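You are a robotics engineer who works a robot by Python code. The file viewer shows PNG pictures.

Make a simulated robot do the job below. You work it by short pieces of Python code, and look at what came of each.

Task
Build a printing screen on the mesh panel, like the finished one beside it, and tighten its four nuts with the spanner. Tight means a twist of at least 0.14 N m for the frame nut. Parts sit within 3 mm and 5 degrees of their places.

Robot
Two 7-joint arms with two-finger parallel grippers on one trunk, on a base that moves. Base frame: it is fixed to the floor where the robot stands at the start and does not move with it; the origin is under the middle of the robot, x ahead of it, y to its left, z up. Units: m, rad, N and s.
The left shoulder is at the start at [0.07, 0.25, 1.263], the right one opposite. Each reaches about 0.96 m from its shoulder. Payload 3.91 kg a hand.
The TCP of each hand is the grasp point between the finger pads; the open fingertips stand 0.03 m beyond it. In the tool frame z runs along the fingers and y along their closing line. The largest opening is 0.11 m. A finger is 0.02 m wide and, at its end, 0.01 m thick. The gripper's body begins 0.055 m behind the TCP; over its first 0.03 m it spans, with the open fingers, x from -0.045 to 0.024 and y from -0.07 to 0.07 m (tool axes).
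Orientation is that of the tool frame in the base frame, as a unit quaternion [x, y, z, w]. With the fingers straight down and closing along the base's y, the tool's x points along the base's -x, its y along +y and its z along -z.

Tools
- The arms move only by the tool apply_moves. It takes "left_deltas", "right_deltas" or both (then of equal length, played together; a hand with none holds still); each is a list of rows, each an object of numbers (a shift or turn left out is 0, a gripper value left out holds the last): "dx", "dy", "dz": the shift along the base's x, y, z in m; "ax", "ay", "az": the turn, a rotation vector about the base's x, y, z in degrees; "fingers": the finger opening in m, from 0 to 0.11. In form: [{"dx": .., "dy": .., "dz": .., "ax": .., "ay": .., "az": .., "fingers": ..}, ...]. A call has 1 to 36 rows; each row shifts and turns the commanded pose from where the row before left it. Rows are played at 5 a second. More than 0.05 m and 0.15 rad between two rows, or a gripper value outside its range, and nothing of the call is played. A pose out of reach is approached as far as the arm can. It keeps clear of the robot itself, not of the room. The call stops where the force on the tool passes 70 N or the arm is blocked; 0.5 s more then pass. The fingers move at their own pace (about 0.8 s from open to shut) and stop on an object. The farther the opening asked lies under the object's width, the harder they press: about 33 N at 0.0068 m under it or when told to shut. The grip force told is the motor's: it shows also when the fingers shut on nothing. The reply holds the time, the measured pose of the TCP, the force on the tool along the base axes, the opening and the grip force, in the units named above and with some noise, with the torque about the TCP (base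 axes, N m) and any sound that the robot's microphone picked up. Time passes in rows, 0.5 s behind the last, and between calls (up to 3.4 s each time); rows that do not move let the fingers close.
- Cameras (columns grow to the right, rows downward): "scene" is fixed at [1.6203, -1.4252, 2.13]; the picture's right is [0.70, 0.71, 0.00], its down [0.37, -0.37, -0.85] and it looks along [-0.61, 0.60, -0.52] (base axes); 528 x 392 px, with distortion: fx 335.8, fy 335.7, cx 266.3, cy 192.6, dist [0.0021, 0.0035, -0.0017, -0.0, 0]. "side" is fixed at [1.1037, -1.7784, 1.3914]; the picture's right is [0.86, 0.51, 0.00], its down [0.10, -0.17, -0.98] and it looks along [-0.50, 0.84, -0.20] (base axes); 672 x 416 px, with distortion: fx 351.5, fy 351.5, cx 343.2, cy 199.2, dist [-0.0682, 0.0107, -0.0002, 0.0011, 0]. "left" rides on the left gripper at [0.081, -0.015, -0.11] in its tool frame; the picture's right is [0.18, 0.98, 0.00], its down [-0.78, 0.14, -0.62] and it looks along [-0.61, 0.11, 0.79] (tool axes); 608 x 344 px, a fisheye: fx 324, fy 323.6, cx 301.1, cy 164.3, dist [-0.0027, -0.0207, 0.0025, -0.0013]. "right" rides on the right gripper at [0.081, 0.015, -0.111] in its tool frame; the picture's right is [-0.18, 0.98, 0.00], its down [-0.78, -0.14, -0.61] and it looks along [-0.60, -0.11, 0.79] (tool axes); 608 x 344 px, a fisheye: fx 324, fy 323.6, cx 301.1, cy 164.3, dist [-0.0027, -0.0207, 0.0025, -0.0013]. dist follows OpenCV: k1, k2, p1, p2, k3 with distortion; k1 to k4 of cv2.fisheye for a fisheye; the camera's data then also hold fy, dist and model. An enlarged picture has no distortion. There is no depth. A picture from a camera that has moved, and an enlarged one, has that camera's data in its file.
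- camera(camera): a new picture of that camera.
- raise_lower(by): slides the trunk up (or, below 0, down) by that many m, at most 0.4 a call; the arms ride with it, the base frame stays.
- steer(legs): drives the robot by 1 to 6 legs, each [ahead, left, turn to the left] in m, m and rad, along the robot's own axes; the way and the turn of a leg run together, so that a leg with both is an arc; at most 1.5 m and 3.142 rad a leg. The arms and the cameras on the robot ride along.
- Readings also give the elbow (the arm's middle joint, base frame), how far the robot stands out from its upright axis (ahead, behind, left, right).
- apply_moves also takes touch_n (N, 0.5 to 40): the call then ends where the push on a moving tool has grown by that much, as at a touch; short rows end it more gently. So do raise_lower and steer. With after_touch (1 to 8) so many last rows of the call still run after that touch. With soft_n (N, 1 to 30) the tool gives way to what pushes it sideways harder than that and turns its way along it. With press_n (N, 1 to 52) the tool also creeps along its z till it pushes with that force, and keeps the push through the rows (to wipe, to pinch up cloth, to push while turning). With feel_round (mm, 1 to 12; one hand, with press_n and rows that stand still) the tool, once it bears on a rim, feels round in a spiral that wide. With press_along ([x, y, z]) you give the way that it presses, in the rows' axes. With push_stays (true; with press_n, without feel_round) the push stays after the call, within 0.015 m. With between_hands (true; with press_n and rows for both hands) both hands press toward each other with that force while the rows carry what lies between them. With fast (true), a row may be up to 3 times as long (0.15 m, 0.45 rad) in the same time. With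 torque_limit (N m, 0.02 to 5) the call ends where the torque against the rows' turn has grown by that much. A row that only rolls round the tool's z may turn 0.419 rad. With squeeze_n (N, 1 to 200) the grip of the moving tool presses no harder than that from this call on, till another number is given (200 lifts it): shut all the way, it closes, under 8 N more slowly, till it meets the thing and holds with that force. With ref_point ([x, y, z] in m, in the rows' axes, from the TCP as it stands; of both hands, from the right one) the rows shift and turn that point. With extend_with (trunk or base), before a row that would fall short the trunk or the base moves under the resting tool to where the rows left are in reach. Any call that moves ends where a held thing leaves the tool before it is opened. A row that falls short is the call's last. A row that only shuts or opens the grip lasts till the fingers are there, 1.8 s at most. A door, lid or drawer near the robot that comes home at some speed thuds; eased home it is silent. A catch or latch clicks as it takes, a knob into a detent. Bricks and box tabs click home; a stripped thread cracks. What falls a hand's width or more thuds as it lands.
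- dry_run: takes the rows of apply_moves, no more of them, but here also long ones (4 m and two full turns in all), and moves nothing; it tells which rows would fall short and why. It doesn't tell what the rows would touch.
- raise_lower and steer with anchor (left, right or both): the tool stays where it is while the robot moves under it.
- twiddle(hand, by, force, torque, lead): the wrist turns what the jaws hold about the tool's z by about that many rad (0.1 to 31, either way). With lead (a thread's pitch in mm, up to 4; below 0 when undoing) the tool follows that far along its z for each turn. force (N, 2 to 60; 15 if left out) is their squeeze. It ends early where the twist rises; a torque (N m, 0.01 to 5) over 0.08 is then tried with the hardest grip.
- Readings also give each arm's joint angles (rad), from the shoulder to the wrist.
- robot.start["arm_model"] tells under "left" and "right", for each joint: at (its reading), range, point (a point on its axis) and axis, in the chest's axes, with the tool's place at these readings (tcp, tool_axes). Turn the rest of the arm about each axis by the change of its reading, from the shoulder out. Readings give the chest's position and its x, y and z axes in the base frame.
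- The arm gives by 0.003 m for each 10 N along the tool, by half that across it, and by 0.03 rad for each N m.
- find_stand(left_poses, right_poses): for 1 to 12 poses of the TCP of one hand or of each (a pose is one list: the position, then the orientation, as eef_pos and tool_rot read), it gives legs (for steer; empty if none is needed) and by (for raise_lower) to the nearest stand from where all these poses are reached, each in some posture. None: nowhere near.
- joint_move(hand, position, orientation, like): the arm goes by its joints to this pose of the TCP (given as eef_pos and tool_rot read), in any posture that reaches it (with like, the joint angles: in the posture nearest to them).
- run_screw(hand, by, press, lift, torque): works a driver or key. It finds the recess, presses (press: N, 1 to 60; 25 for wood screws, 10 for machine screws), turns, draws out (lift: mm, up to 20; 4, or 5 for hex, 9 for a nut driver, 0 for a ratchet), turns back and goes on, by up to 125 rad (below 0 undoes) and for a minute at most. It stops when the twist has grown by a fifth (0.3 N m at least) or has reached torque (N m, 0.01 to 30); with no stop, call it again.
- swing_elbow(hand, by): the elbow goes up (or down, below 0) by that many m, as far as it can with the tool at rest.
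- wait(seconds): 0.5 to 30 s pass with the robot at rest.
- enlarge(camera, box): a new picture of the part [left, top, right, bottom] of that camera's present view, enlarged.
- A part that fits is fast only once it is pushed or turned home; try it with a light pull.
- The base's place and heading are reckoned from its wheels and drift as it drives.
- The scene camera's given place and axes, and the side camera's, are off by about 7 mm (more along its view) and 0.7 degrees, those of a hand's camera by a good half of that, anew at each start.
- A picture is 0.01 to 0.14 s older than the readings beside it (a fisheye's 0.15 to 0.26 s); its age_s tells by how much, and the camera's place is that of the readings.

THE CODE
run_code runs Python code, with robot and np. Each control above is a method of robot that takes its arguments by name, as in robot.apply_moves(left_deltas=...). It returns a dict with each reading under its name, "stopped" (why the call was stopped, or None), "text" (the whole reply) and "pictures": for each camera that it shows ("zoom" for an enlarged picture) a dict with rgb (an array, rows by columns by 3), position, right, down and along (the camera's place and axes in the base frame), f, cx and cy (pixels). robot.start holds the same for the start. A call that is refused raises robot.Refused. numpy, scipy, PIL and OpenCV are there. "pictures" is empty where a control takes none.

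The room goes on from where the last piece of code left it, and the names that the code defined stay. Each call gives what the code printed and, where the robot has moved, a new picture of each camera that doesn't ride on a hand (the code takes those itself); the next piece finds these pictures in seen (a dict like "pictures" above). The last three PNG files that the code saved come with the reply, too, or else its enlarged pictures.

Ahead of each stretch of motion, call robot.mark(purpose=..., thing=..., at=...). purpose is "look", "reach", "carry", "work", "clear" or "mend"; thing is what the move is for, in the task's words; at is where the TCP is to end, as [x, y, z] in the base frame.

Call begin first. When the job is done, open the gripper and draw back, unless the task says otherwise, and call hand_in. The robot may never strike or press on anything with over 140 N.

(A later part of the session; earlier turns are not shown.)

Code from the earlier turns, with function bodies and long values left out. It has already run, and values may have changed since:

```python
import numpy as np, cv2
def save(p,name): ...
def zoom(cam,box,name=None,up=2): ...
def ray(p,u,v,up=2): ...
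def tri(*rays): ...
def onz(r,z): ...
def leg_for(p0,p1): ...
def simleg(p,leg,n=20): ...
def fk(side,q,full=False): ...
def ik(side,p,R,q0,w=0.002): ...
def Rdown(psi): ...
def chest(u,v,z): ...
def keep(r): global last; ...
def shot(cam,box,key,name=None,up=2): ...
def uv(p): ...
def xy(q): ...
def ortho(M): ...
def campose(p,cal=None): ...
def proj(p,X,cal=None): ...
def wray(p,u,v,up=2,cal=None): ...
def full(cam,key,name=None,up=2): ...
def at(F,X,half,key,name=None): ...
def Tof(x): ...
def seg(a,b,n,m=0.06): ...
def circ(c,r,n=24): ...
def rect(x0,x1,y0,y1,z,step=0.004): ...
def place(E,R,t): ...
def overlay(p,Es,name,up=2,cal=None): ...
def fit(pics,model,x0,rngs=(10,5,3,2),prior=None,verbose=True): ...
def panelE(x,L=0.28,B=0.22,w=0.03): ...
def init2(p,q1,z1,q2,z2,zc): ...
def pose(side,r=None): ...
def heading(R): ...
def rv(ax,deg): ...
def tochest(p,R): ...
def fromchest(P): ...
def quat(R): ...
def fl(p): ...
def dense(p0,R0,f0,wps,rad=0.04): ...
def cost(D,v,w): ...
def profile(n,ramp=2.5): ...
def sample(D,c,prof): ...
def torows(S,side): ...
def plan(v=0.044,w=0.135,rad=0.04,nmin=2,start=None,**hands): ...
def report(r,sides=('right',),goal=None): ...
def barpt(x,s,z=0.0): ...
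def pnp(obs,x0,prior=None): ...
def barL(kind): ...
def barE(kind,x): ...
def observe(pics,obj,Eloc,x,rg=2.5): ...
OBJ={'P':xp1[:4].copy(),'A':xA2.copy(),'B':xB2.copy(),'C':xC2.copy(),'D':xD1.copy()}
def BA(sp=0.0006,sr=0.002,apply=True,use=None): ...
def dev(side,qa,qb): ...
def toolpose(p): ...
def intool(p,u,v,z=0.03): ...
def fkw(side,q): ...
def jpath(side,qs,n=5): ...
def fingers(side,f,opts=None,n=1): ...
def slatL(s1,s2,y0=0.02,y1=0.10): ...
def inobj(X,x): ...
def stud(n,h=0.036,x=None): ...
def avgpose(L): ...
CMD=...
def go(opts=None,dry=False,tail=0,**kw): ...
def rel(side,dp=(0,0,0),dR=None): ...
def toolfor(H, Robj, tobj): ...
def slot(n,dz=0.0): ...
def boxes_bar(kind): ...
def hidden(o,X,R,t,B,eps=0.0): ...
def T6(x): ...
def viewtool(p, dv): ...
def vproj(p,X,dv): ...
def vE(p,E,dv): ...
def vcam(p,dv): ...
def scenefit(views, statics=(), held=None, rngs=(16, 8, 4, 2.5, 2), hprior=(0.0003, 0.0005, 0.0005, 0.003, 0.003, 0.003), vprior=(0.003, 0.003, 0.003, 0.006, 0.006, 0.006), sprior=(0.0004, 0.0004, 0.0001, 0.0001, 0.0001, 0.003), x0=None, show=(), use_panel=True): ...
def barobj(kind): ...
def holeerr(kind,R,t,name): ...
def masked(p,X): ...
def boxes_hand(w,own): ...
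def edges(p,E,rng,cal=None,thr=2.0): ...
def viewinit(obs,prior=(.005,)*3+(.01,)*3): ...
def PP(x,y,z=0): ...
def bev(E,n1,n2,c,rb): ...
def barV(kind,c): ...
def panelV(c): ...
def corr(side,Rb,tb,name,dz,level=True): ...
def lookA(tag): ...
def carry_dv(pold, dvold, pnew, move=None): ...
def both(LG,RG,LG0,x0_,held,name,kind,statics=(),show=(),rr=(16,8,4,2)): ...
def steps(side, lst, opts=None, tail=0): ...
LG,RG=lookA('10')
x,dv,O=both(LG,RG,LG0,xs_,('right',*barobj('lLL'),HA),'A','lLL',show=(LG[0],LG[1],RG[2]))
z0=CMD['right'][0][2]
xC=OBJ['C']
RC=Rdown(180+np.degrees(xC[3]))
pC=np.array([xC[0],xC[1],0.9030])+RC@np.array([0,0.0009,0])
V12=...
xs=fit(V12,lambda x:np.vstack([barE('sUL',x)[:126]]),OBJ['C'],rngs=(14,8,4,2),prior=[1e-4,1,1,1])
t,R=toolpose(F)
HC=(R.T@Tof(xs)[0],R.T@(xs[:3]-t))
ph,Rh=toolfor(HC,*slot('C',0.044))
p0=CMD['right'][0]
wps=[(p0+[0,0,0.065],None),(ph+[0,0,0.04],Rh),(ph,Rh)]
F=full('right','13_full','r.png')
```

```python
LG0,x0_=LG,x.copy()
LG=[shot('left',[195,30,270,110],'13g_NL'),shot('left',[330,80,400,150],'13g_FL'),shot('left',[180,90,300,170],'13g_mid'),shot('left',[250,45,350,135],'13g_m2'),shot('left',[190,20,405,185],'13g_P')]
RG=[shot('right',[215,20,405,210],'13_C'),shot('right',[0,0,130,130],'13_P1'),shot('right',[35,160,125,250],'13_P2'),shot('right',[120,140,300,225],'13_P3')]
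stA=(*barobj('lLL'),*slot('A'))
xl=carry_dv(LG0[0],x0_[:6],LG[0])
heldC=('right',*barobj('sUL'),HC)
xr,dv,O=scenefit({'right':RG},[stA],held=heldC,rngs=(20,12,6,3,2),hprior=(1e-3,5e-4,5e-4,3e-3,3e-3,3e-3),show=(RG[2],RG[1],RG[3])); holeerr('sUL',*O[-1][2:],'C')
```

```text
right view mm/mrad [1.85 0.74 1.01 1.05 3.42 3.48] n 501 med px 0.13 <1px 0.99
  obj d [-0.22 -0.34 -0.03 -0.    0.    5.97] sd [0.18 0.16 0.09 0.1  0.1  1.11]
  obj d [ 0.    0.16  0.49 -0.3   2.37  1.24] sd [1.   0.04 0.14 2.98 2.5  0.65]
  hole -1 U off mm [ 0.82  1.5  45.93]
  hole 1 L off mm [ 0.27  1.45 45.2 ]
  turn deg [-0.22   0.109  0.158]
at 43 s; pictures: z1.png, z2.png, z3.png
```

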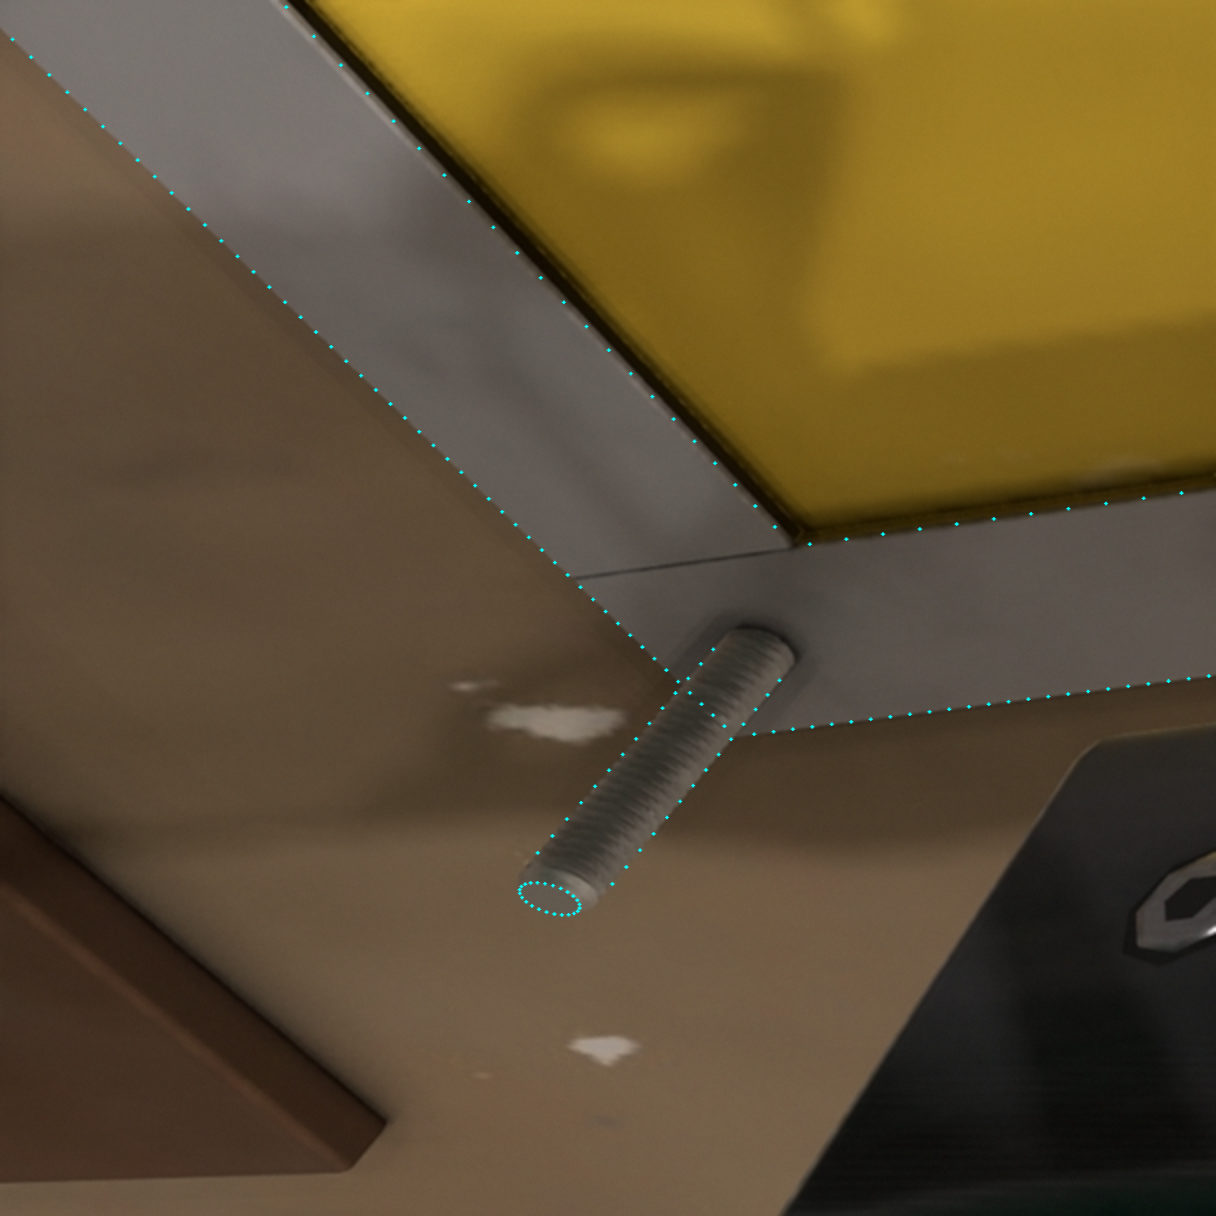

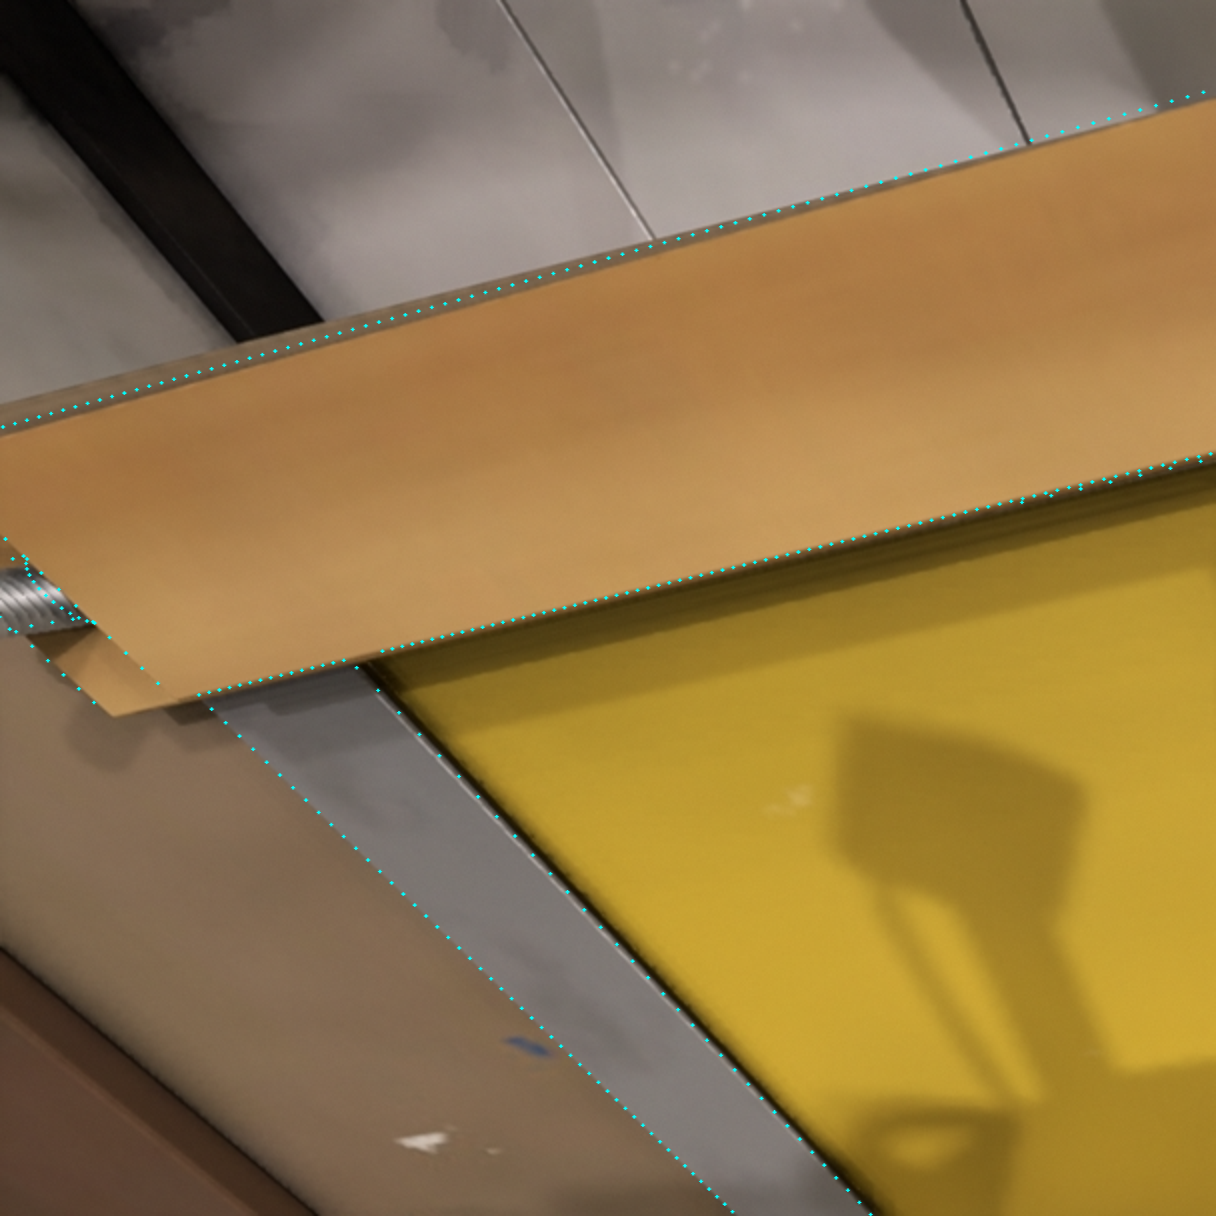

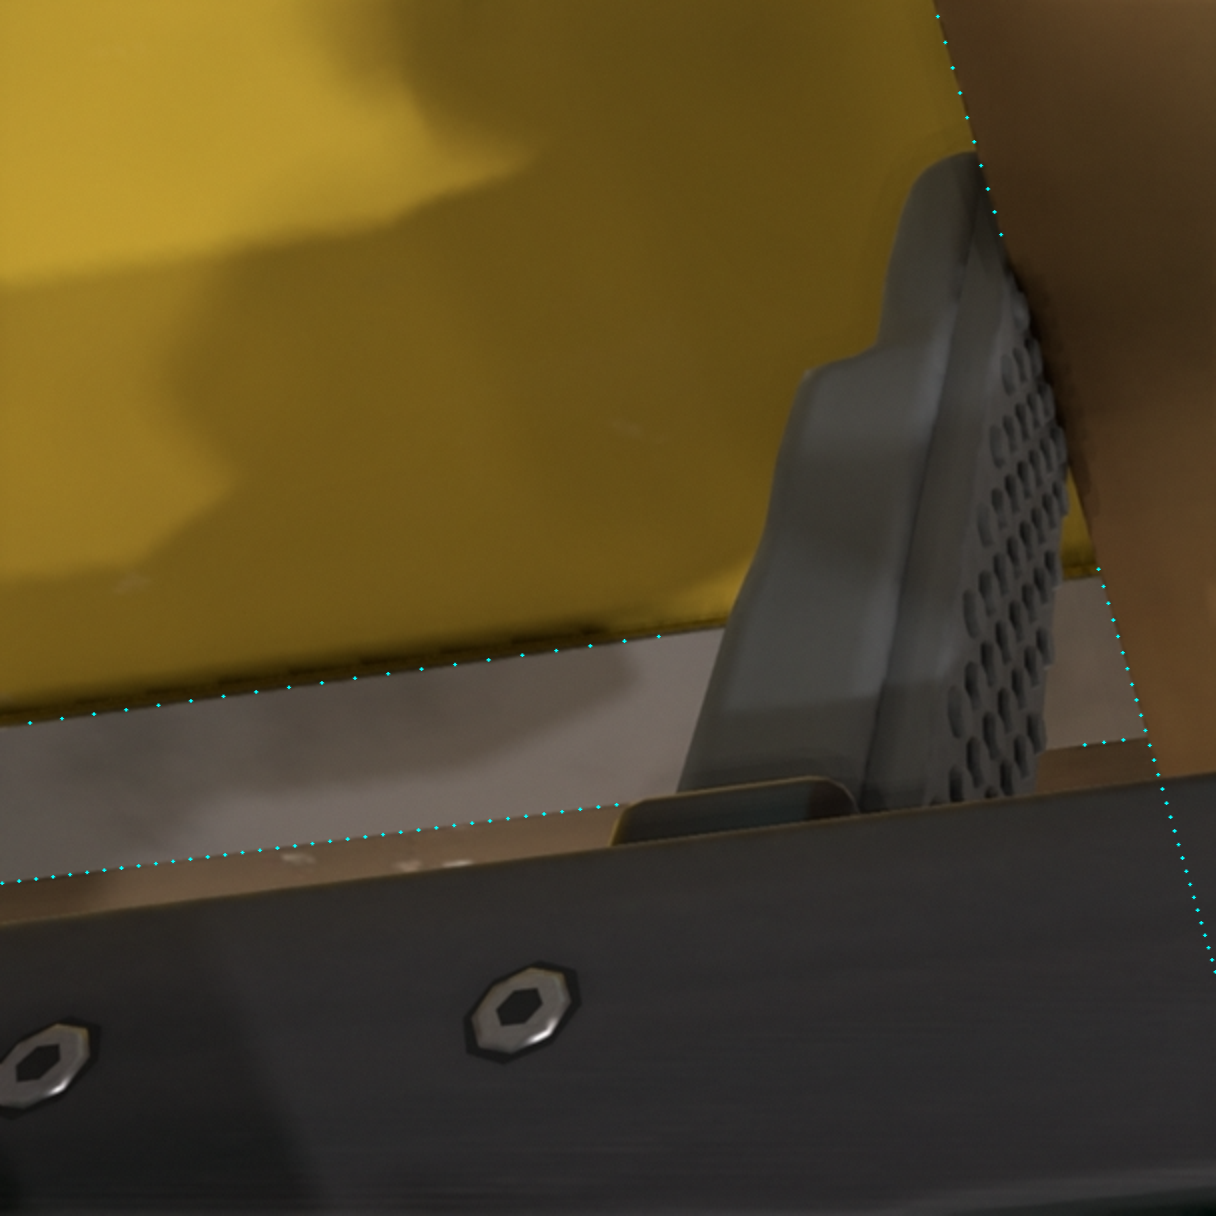

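```python
hp=(1.5e-3,5e-4,5e-4,3e-3,3e-3,3e-3); vp=(.005,)*3+(.01,)*3
x=np.r_[xl,xr[:6],np.zeros(6),xr[12:]]
x,dv,O=scenefit({'left':[LG[-1]],'right':RG},[stA],held=heldC,x0=x,rngs=(6,4,2),hprior=hp,vprior=vp); holeerr('sUL',*O[-1][2:],'C')
x,dv,O=scenefit({'left':LG,'right':RG},[stA],held=heldC,x0=x,rngs=(6,3,2,2),hprior=hp,vprior=vp,show=(LG[0],LG[1],LG[4])); holeerr('sUL',*O[-1][2:],'C')
```

```text
left view mm/mrad [ 1.5   5.34  0.    1.7  -7.01 -1.68] n 841 med px 0.17 <1px 0.98
right view mm/mrad [ 0.98  1.29  0.7  -0.28  0.64  0.62] n 510 med px 0.14 <1px 0.99
  obj d [-0.56 -0.26 -0.06 -0.   -0.01  3.07] sd [0.15 0.08 0.09 0.1  0.1  0.47]
  obj d [-1.25  0.17  0.52 -0.27  0.7   1.68] sd [0.19 0.04 0.12 2.48 0.91 0.58]
  hole -1 U off mm [-0.24  0.77 45.63]
  hole 1 L off mm [-0.29  0.73 44.97]
  turn deg [-0.201 -0.048  0.02 ]
left view mm/mrad [ 1.38  5.08  0.04  2.09 -6.86 -1.61] n 1978 med px 0.22 <1px 1.0
right view mm/mrad [ 0.8   1.3   0.65 -0.33  0.11  0.34] n 500 med px 0.16 <1px 0.99
  obj d [-0.57 -0.28 -0.15 -0.01 -0.02  2.85] sd [0.1  0.04 0.08 0.1  0.1  0.25]
  obj d [-1.66  0.23  0.73  0.03 -0.94  3.44] sd [0.08 0.03 0.1  1.52 0.53 0.56]
  hole -1 U off mm [-0.34  0.37 45.65]
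  hole 1 L off mm [-0.67  0.34 45.29]
  turn deg [-0.11  -0.061  0.104]
at 43 s; pictures: z1.png, z2.png, z3.png
```

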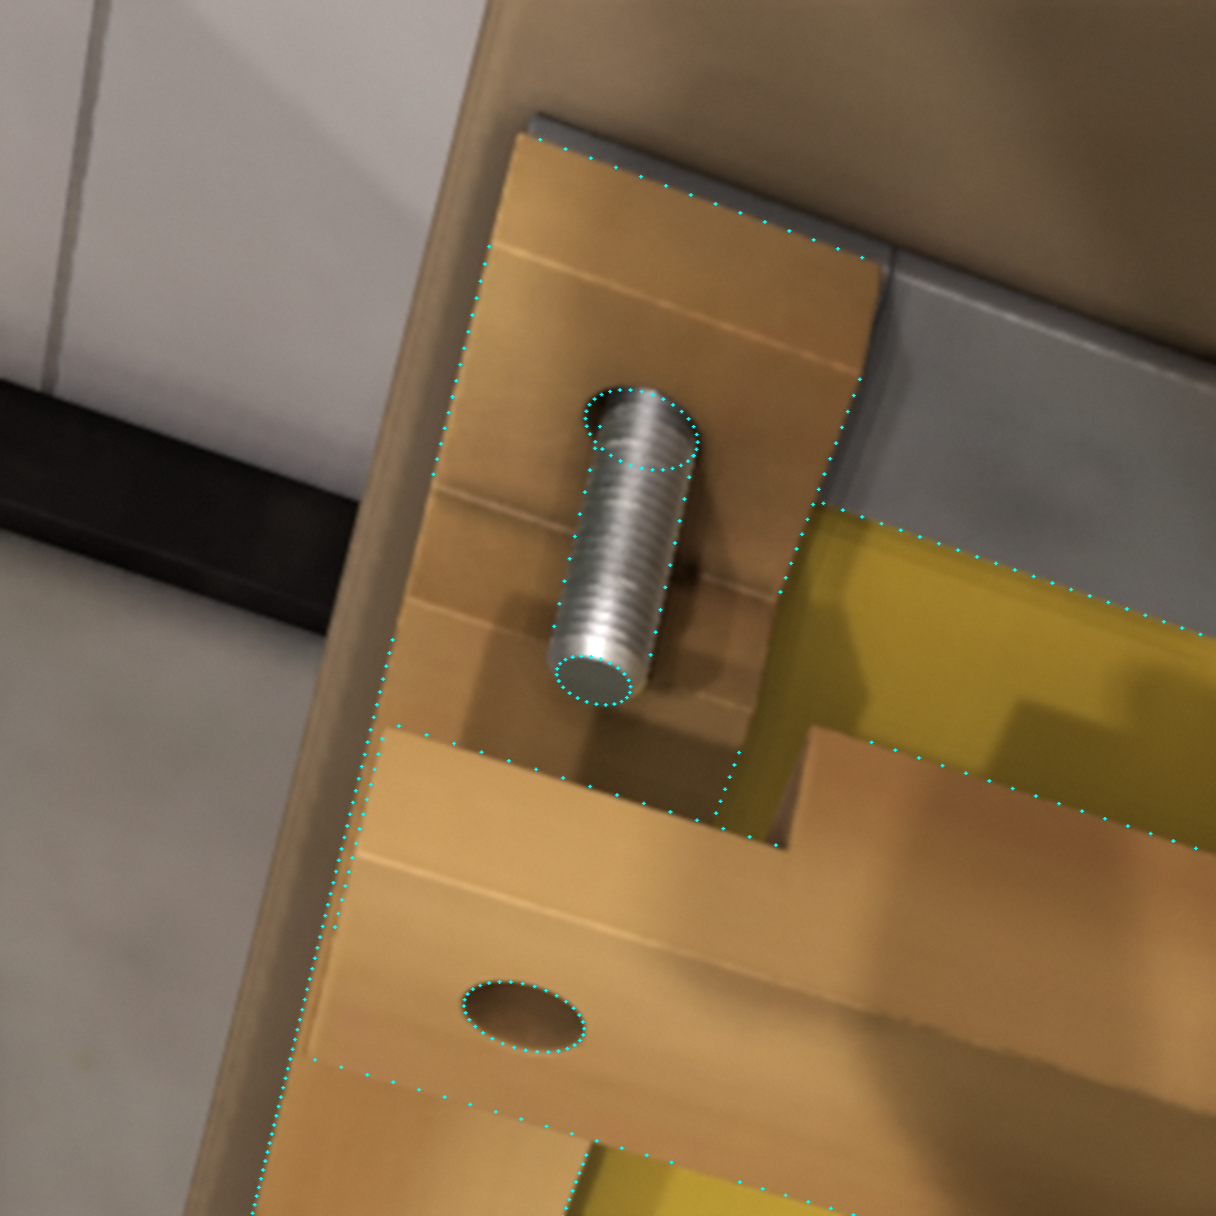

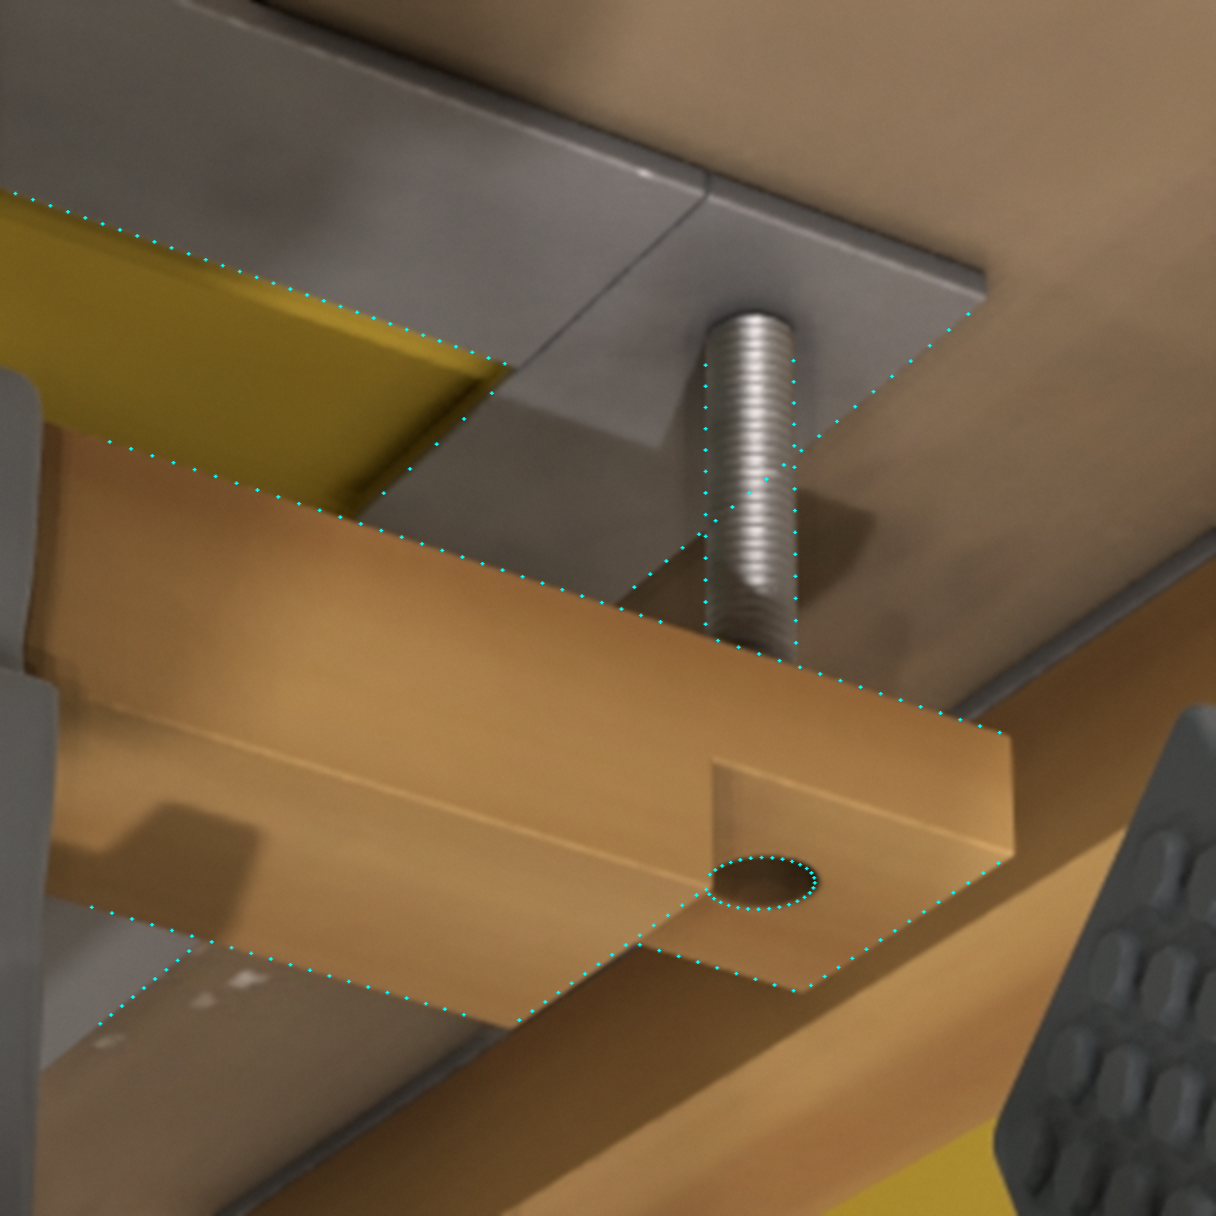

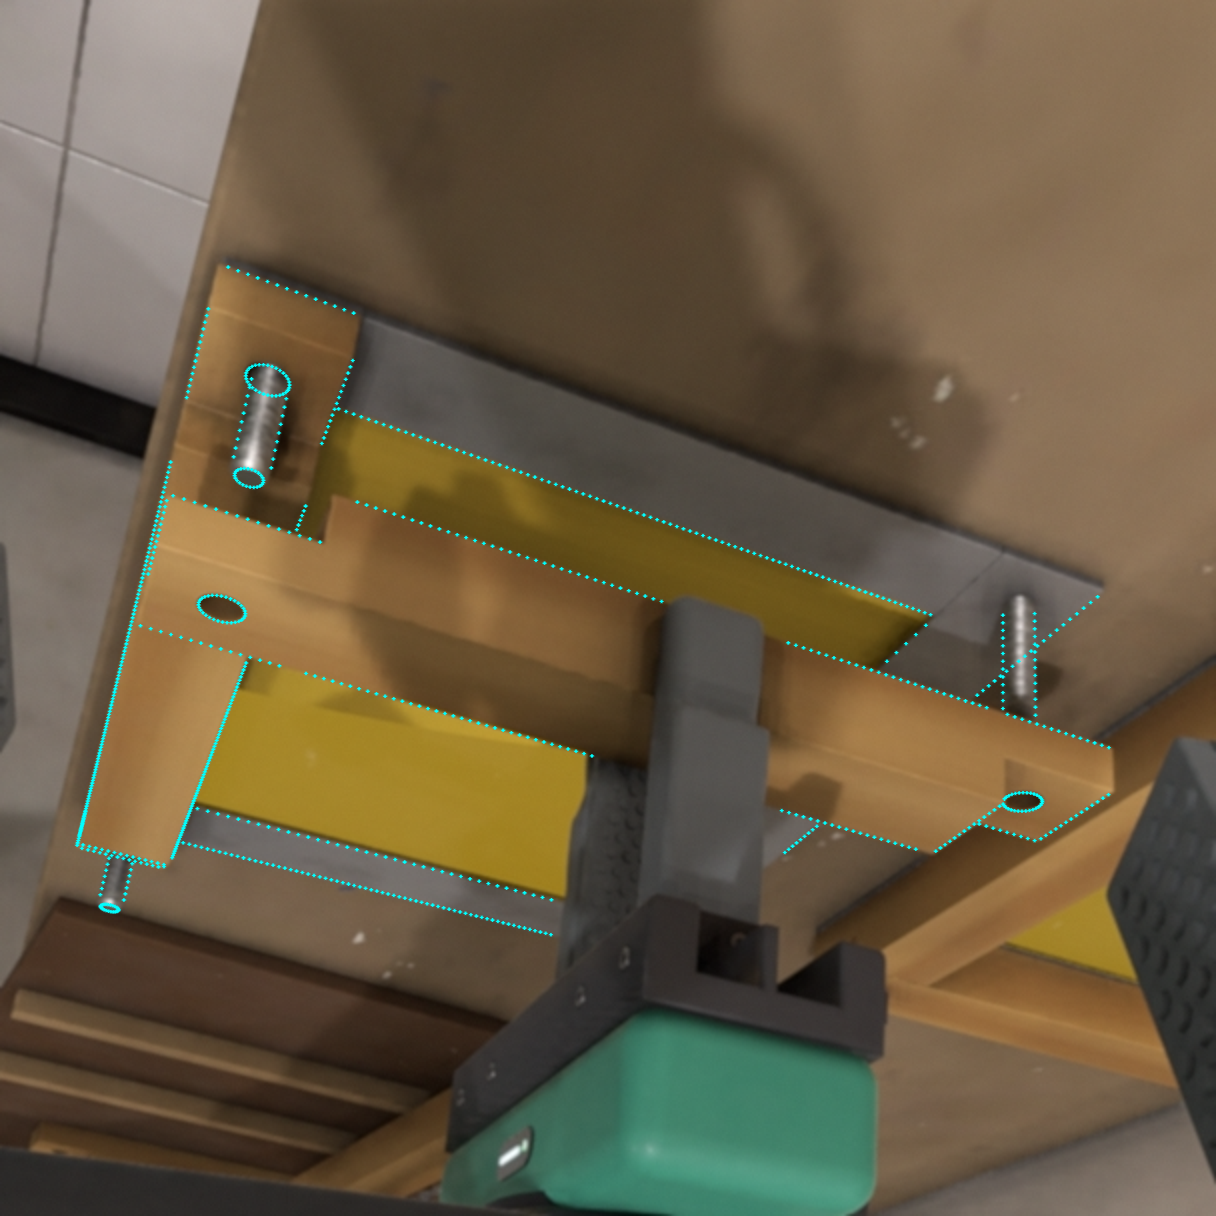

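```python
XLG=(LG[0],x[:6].copy()); dA_=x[12:18].copy()
z0=CMD['right'][0][2]
r=steps('right',[(.0002,-.0003,-.002),(0,0,-.004),(0,0,-.002),(0,0,-.002),(0,0,-.003),(0,0,-.005),(0,0,-.002),(0,0,-.002),(0,0,-.003),(0,0,-.005),(0,0,-.003),(0,0,-.003),(0,0,-.004),(0,0,-.003),(0,0,-.002),(0,0,-.002),(0,0,-.002),(0,0,-.002)],dict(touch_n=5.0))
print('went down',z0-pose('right')[0][2])
g=shot('left',[195,25,265,105],'14g_NL','z1.png'); g=shot('left',[190,20,405,185],'14g_P','z2.png')
```

```text
right [0.6302 0.0724 0.9174] hd -90.43 zax [ 0.0068 -0.0024 -1.    ] F [ 1.  -0.2 -0.5] T [-0.01 -0.01  0.  ] w 0.0291 g 32.9  err mm [ 0.1323  0.687  37.106 ] deg [ 0.1629 -0.1274 -0.3434] 
   q [1.311, 0.11, -1.644, 1.496, -1.822, 1.459, -1.714] elb [ 0.9925 -0.0039  1.1556]
  t 44.7 chest z 1.2618 {'stopped': "stopped in row 8 (right hand): the force on the tool changed by as much as was asked; the commanded pose now lies on the row's line, as far along as the tool got", "right joints allow a turn about the tool's z of": [5.061, -1.222], 'stopped in row 8 (right hand)': "the force on the tool changed by as much as was asked; the commanded pose now lies on the row's line, as far along as the tool got"}
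went down 0.013893979151639702
at 45 s; pictures: scene, side, z1.png, z2.png
```

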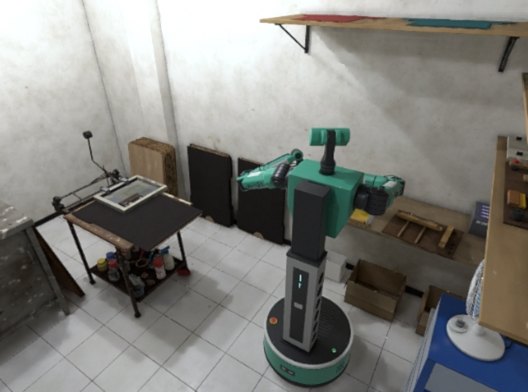

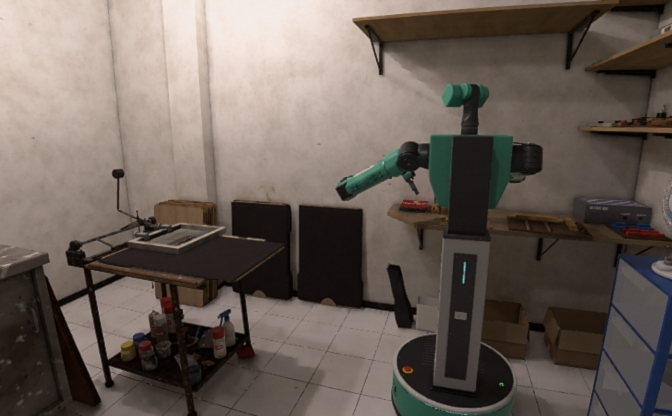

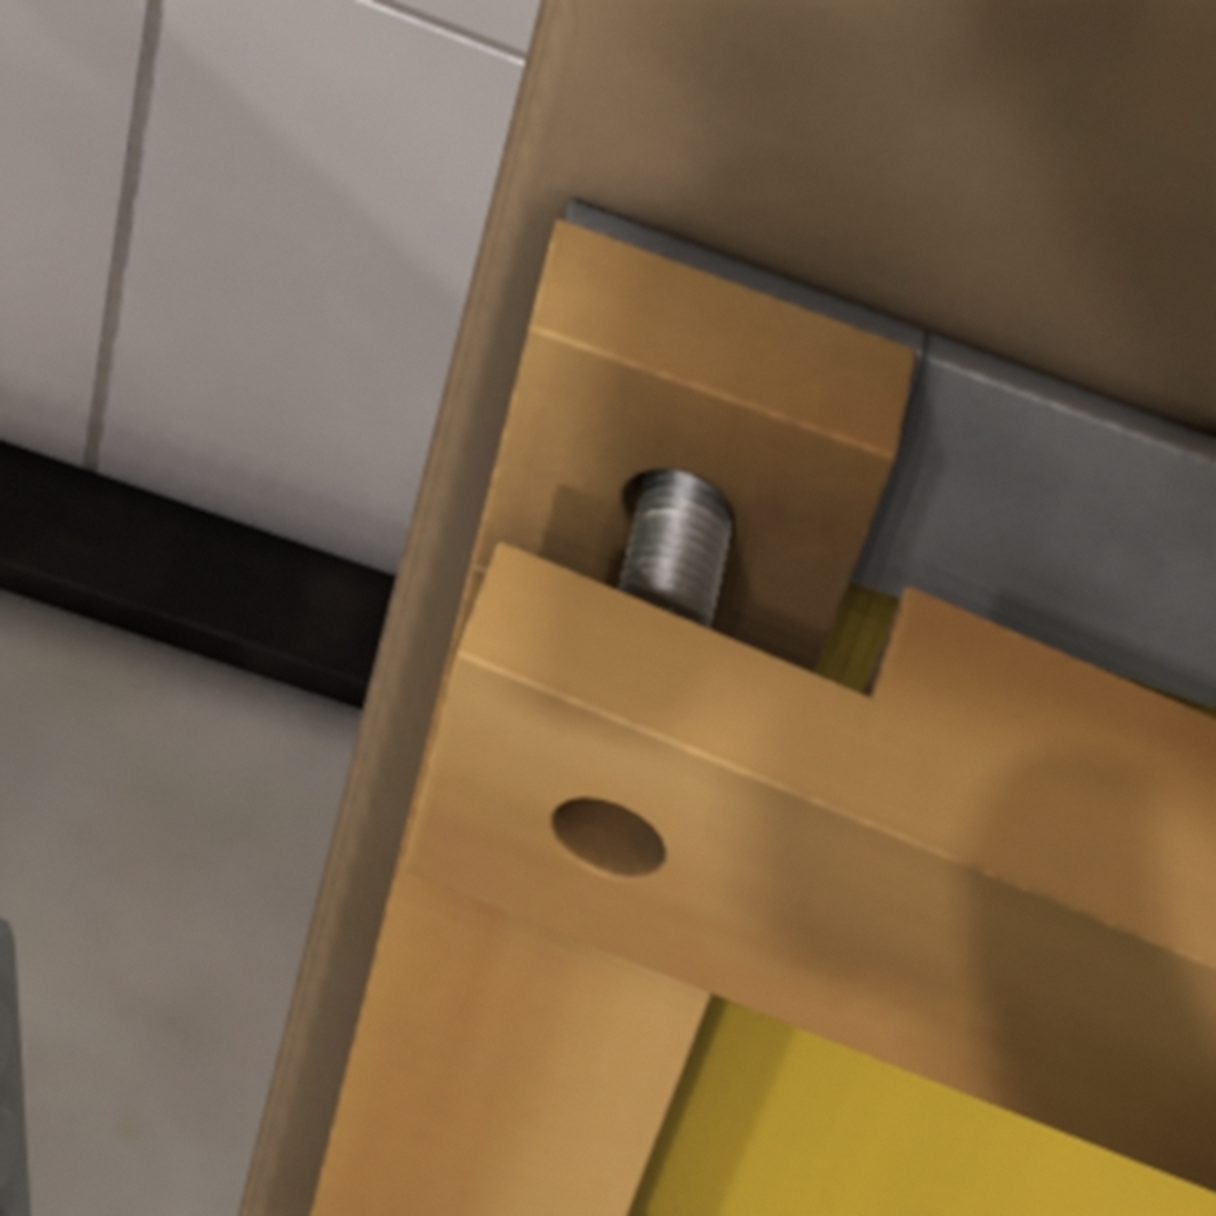

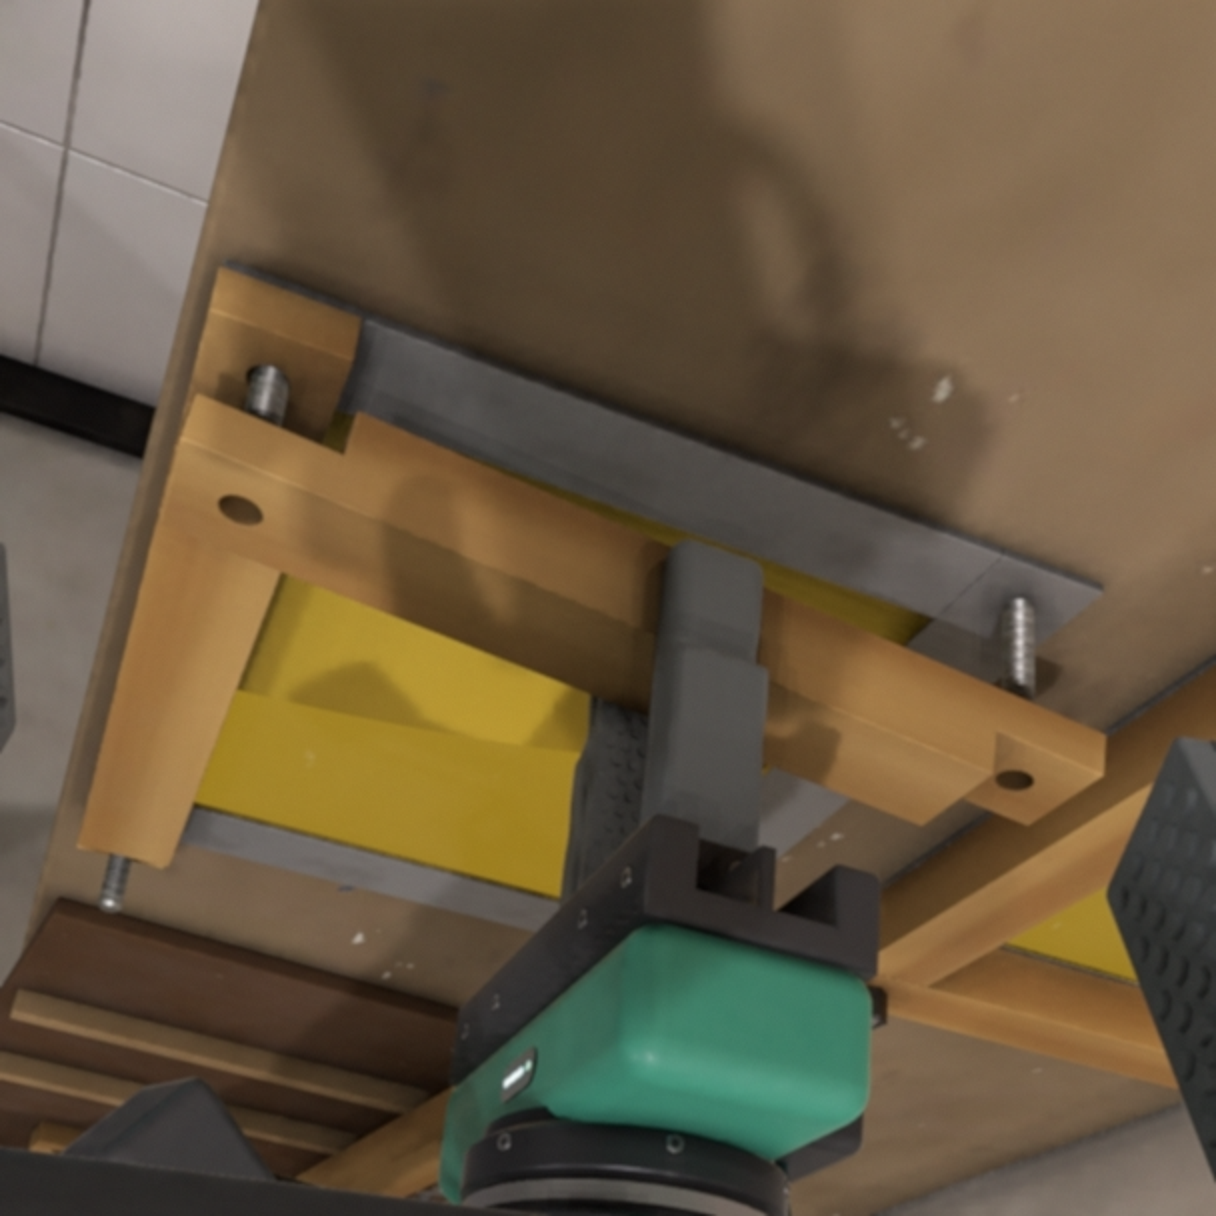

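```python
def lookC(tag):
    LG=[shot('left',[195,30,270,110],tag+'g_NL'),shot('left',[330,80,400,150],tag+'g_FL'),shot('left',[180,90,300,170],tag+'g_mid'),shot('left',[250,45,350,135],tag+'g_m2'),shot('left',[190,20,405,185],tag+'g_P')]
    RG=[shot('right',[215,20,405,210],tag+'_C'),shot('right',[0,0,130,130],tag+'_P1'),shot('right',[25,160,115,250],tag+'_P2'),shot('right',[110,150,290,235],tag+'_P3')]
    return LG,RG
LG0,RG0,x0_=LG,RG,x.copy(); LG,RG=lookC('14')
def foldH(H,d): dR,dt=T6(d); return H[0]@dR,H[1]+H[0]@dt
HC=foldH(HC,x0_[18:]); stA=(stA[0],stA[1],stA[2]@T6(x0_[12:18])[0],stA[3]+stA[2]@x0_[12:15])
xl=carry_dv(LG0[0],x0_[:6],LG[0]); xr=carry_dv(RG0[0],x0_[6:12],RG[0],(np.array([0,0,-.0145]),np.eye(3)))
heldC=('right',*barobj('sUL'),HC); hp2=(1.5e-3,5e-4,1.5e-3,3e-3,.1,3e-3)
x=np.r_[xl,xr,np.zeros(6),0,0,0,0,-0.06,0]
x,dv,O=scenefit({'left':[LG[-1]],'right':RG},[stA],held=heldC,x0=x,rngs=(12,8,4,2),hprior=hp2,vprior=vp); holeerr('sUL',*O[-1][2:],'C')
x,dv,O=scenefit({'left':LG,'right':RG},[stA],held=heldC,x0=x,rngs=(6,3,2,2),hprior=hp2,vprior=vp,show=(LG[0],LG[1],RG[2])); holeerr('sUL',*O[-1][2:],'C')
print('left moved',(viewtool(LG[0],x[:6])[0]-viewtool(LG0[0],x0_[:6])[0])*1e3,'right moved',(viewtool(RG[0],x[6:12])[0]-viewtool(RG0[0],x0_[6:12])[0])*1e3)
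```

```text
left view mm/mrad [ 0.62  5.07 -0.07  0.83 -6.89 -2.17] n 724 med px 0.13 <1px 0.99
right view mm/mrad [-0.12 -0.23 -0.02 -2.53  0.55 -0.44] n 439 med px 0.11 <1px 0.98
  obj d [-0.16 -0.33 -0.01 -0.   -0.01 -0.93] sd [0.19 0.11 0.09 0.1  0.1  0.66]
  obj d [  0.01   0.07   0.17   0.74 -90.5   -6.48] sd [0.12 0.04 0.12 2.55 1.3  0.62]
  hole -1 U off mm [ 0.69  0.62 20.65]
  hole 1 L off mm [ 1.74  0.91 38.08]
  turn deg [ 5.248 -0.229 -0.313]
left view mm/mrad [ 0.49  5.02  0.14  0.41 -6.55 -2.14] n 1672 med px 0.23 <1px 1.0
right view mm/mrad [-0.14 -0.18 -0.11 -2.69  0.19 -0.63] n 436 med px 0.13 <1px 0.99
  obj d [-0.07 -0.3  -0.02 -0.   -0.02 -1.34] sd [0.11 0.04 0.08 0.1  0.1  0.29]
  obj d [  0.02   0.1    0.38  -0.62 -90.69  -5.75] sd [0.07 0.03 0.12 1.68 0.67 0.54]
  hole -1 U off mm [ 0.7   0.67 20.77]
  hole 1 L off mm [ 1.65  0.96 38.21]
  turn deg [ 5.25  -0.327 -0.281]
left moved [-0.8518  0.0245  0.2107] right moved [  1.6795  -0.1767 -16.3842]
at 45 s; pictures: z1.png, z2.png, z3.png
```

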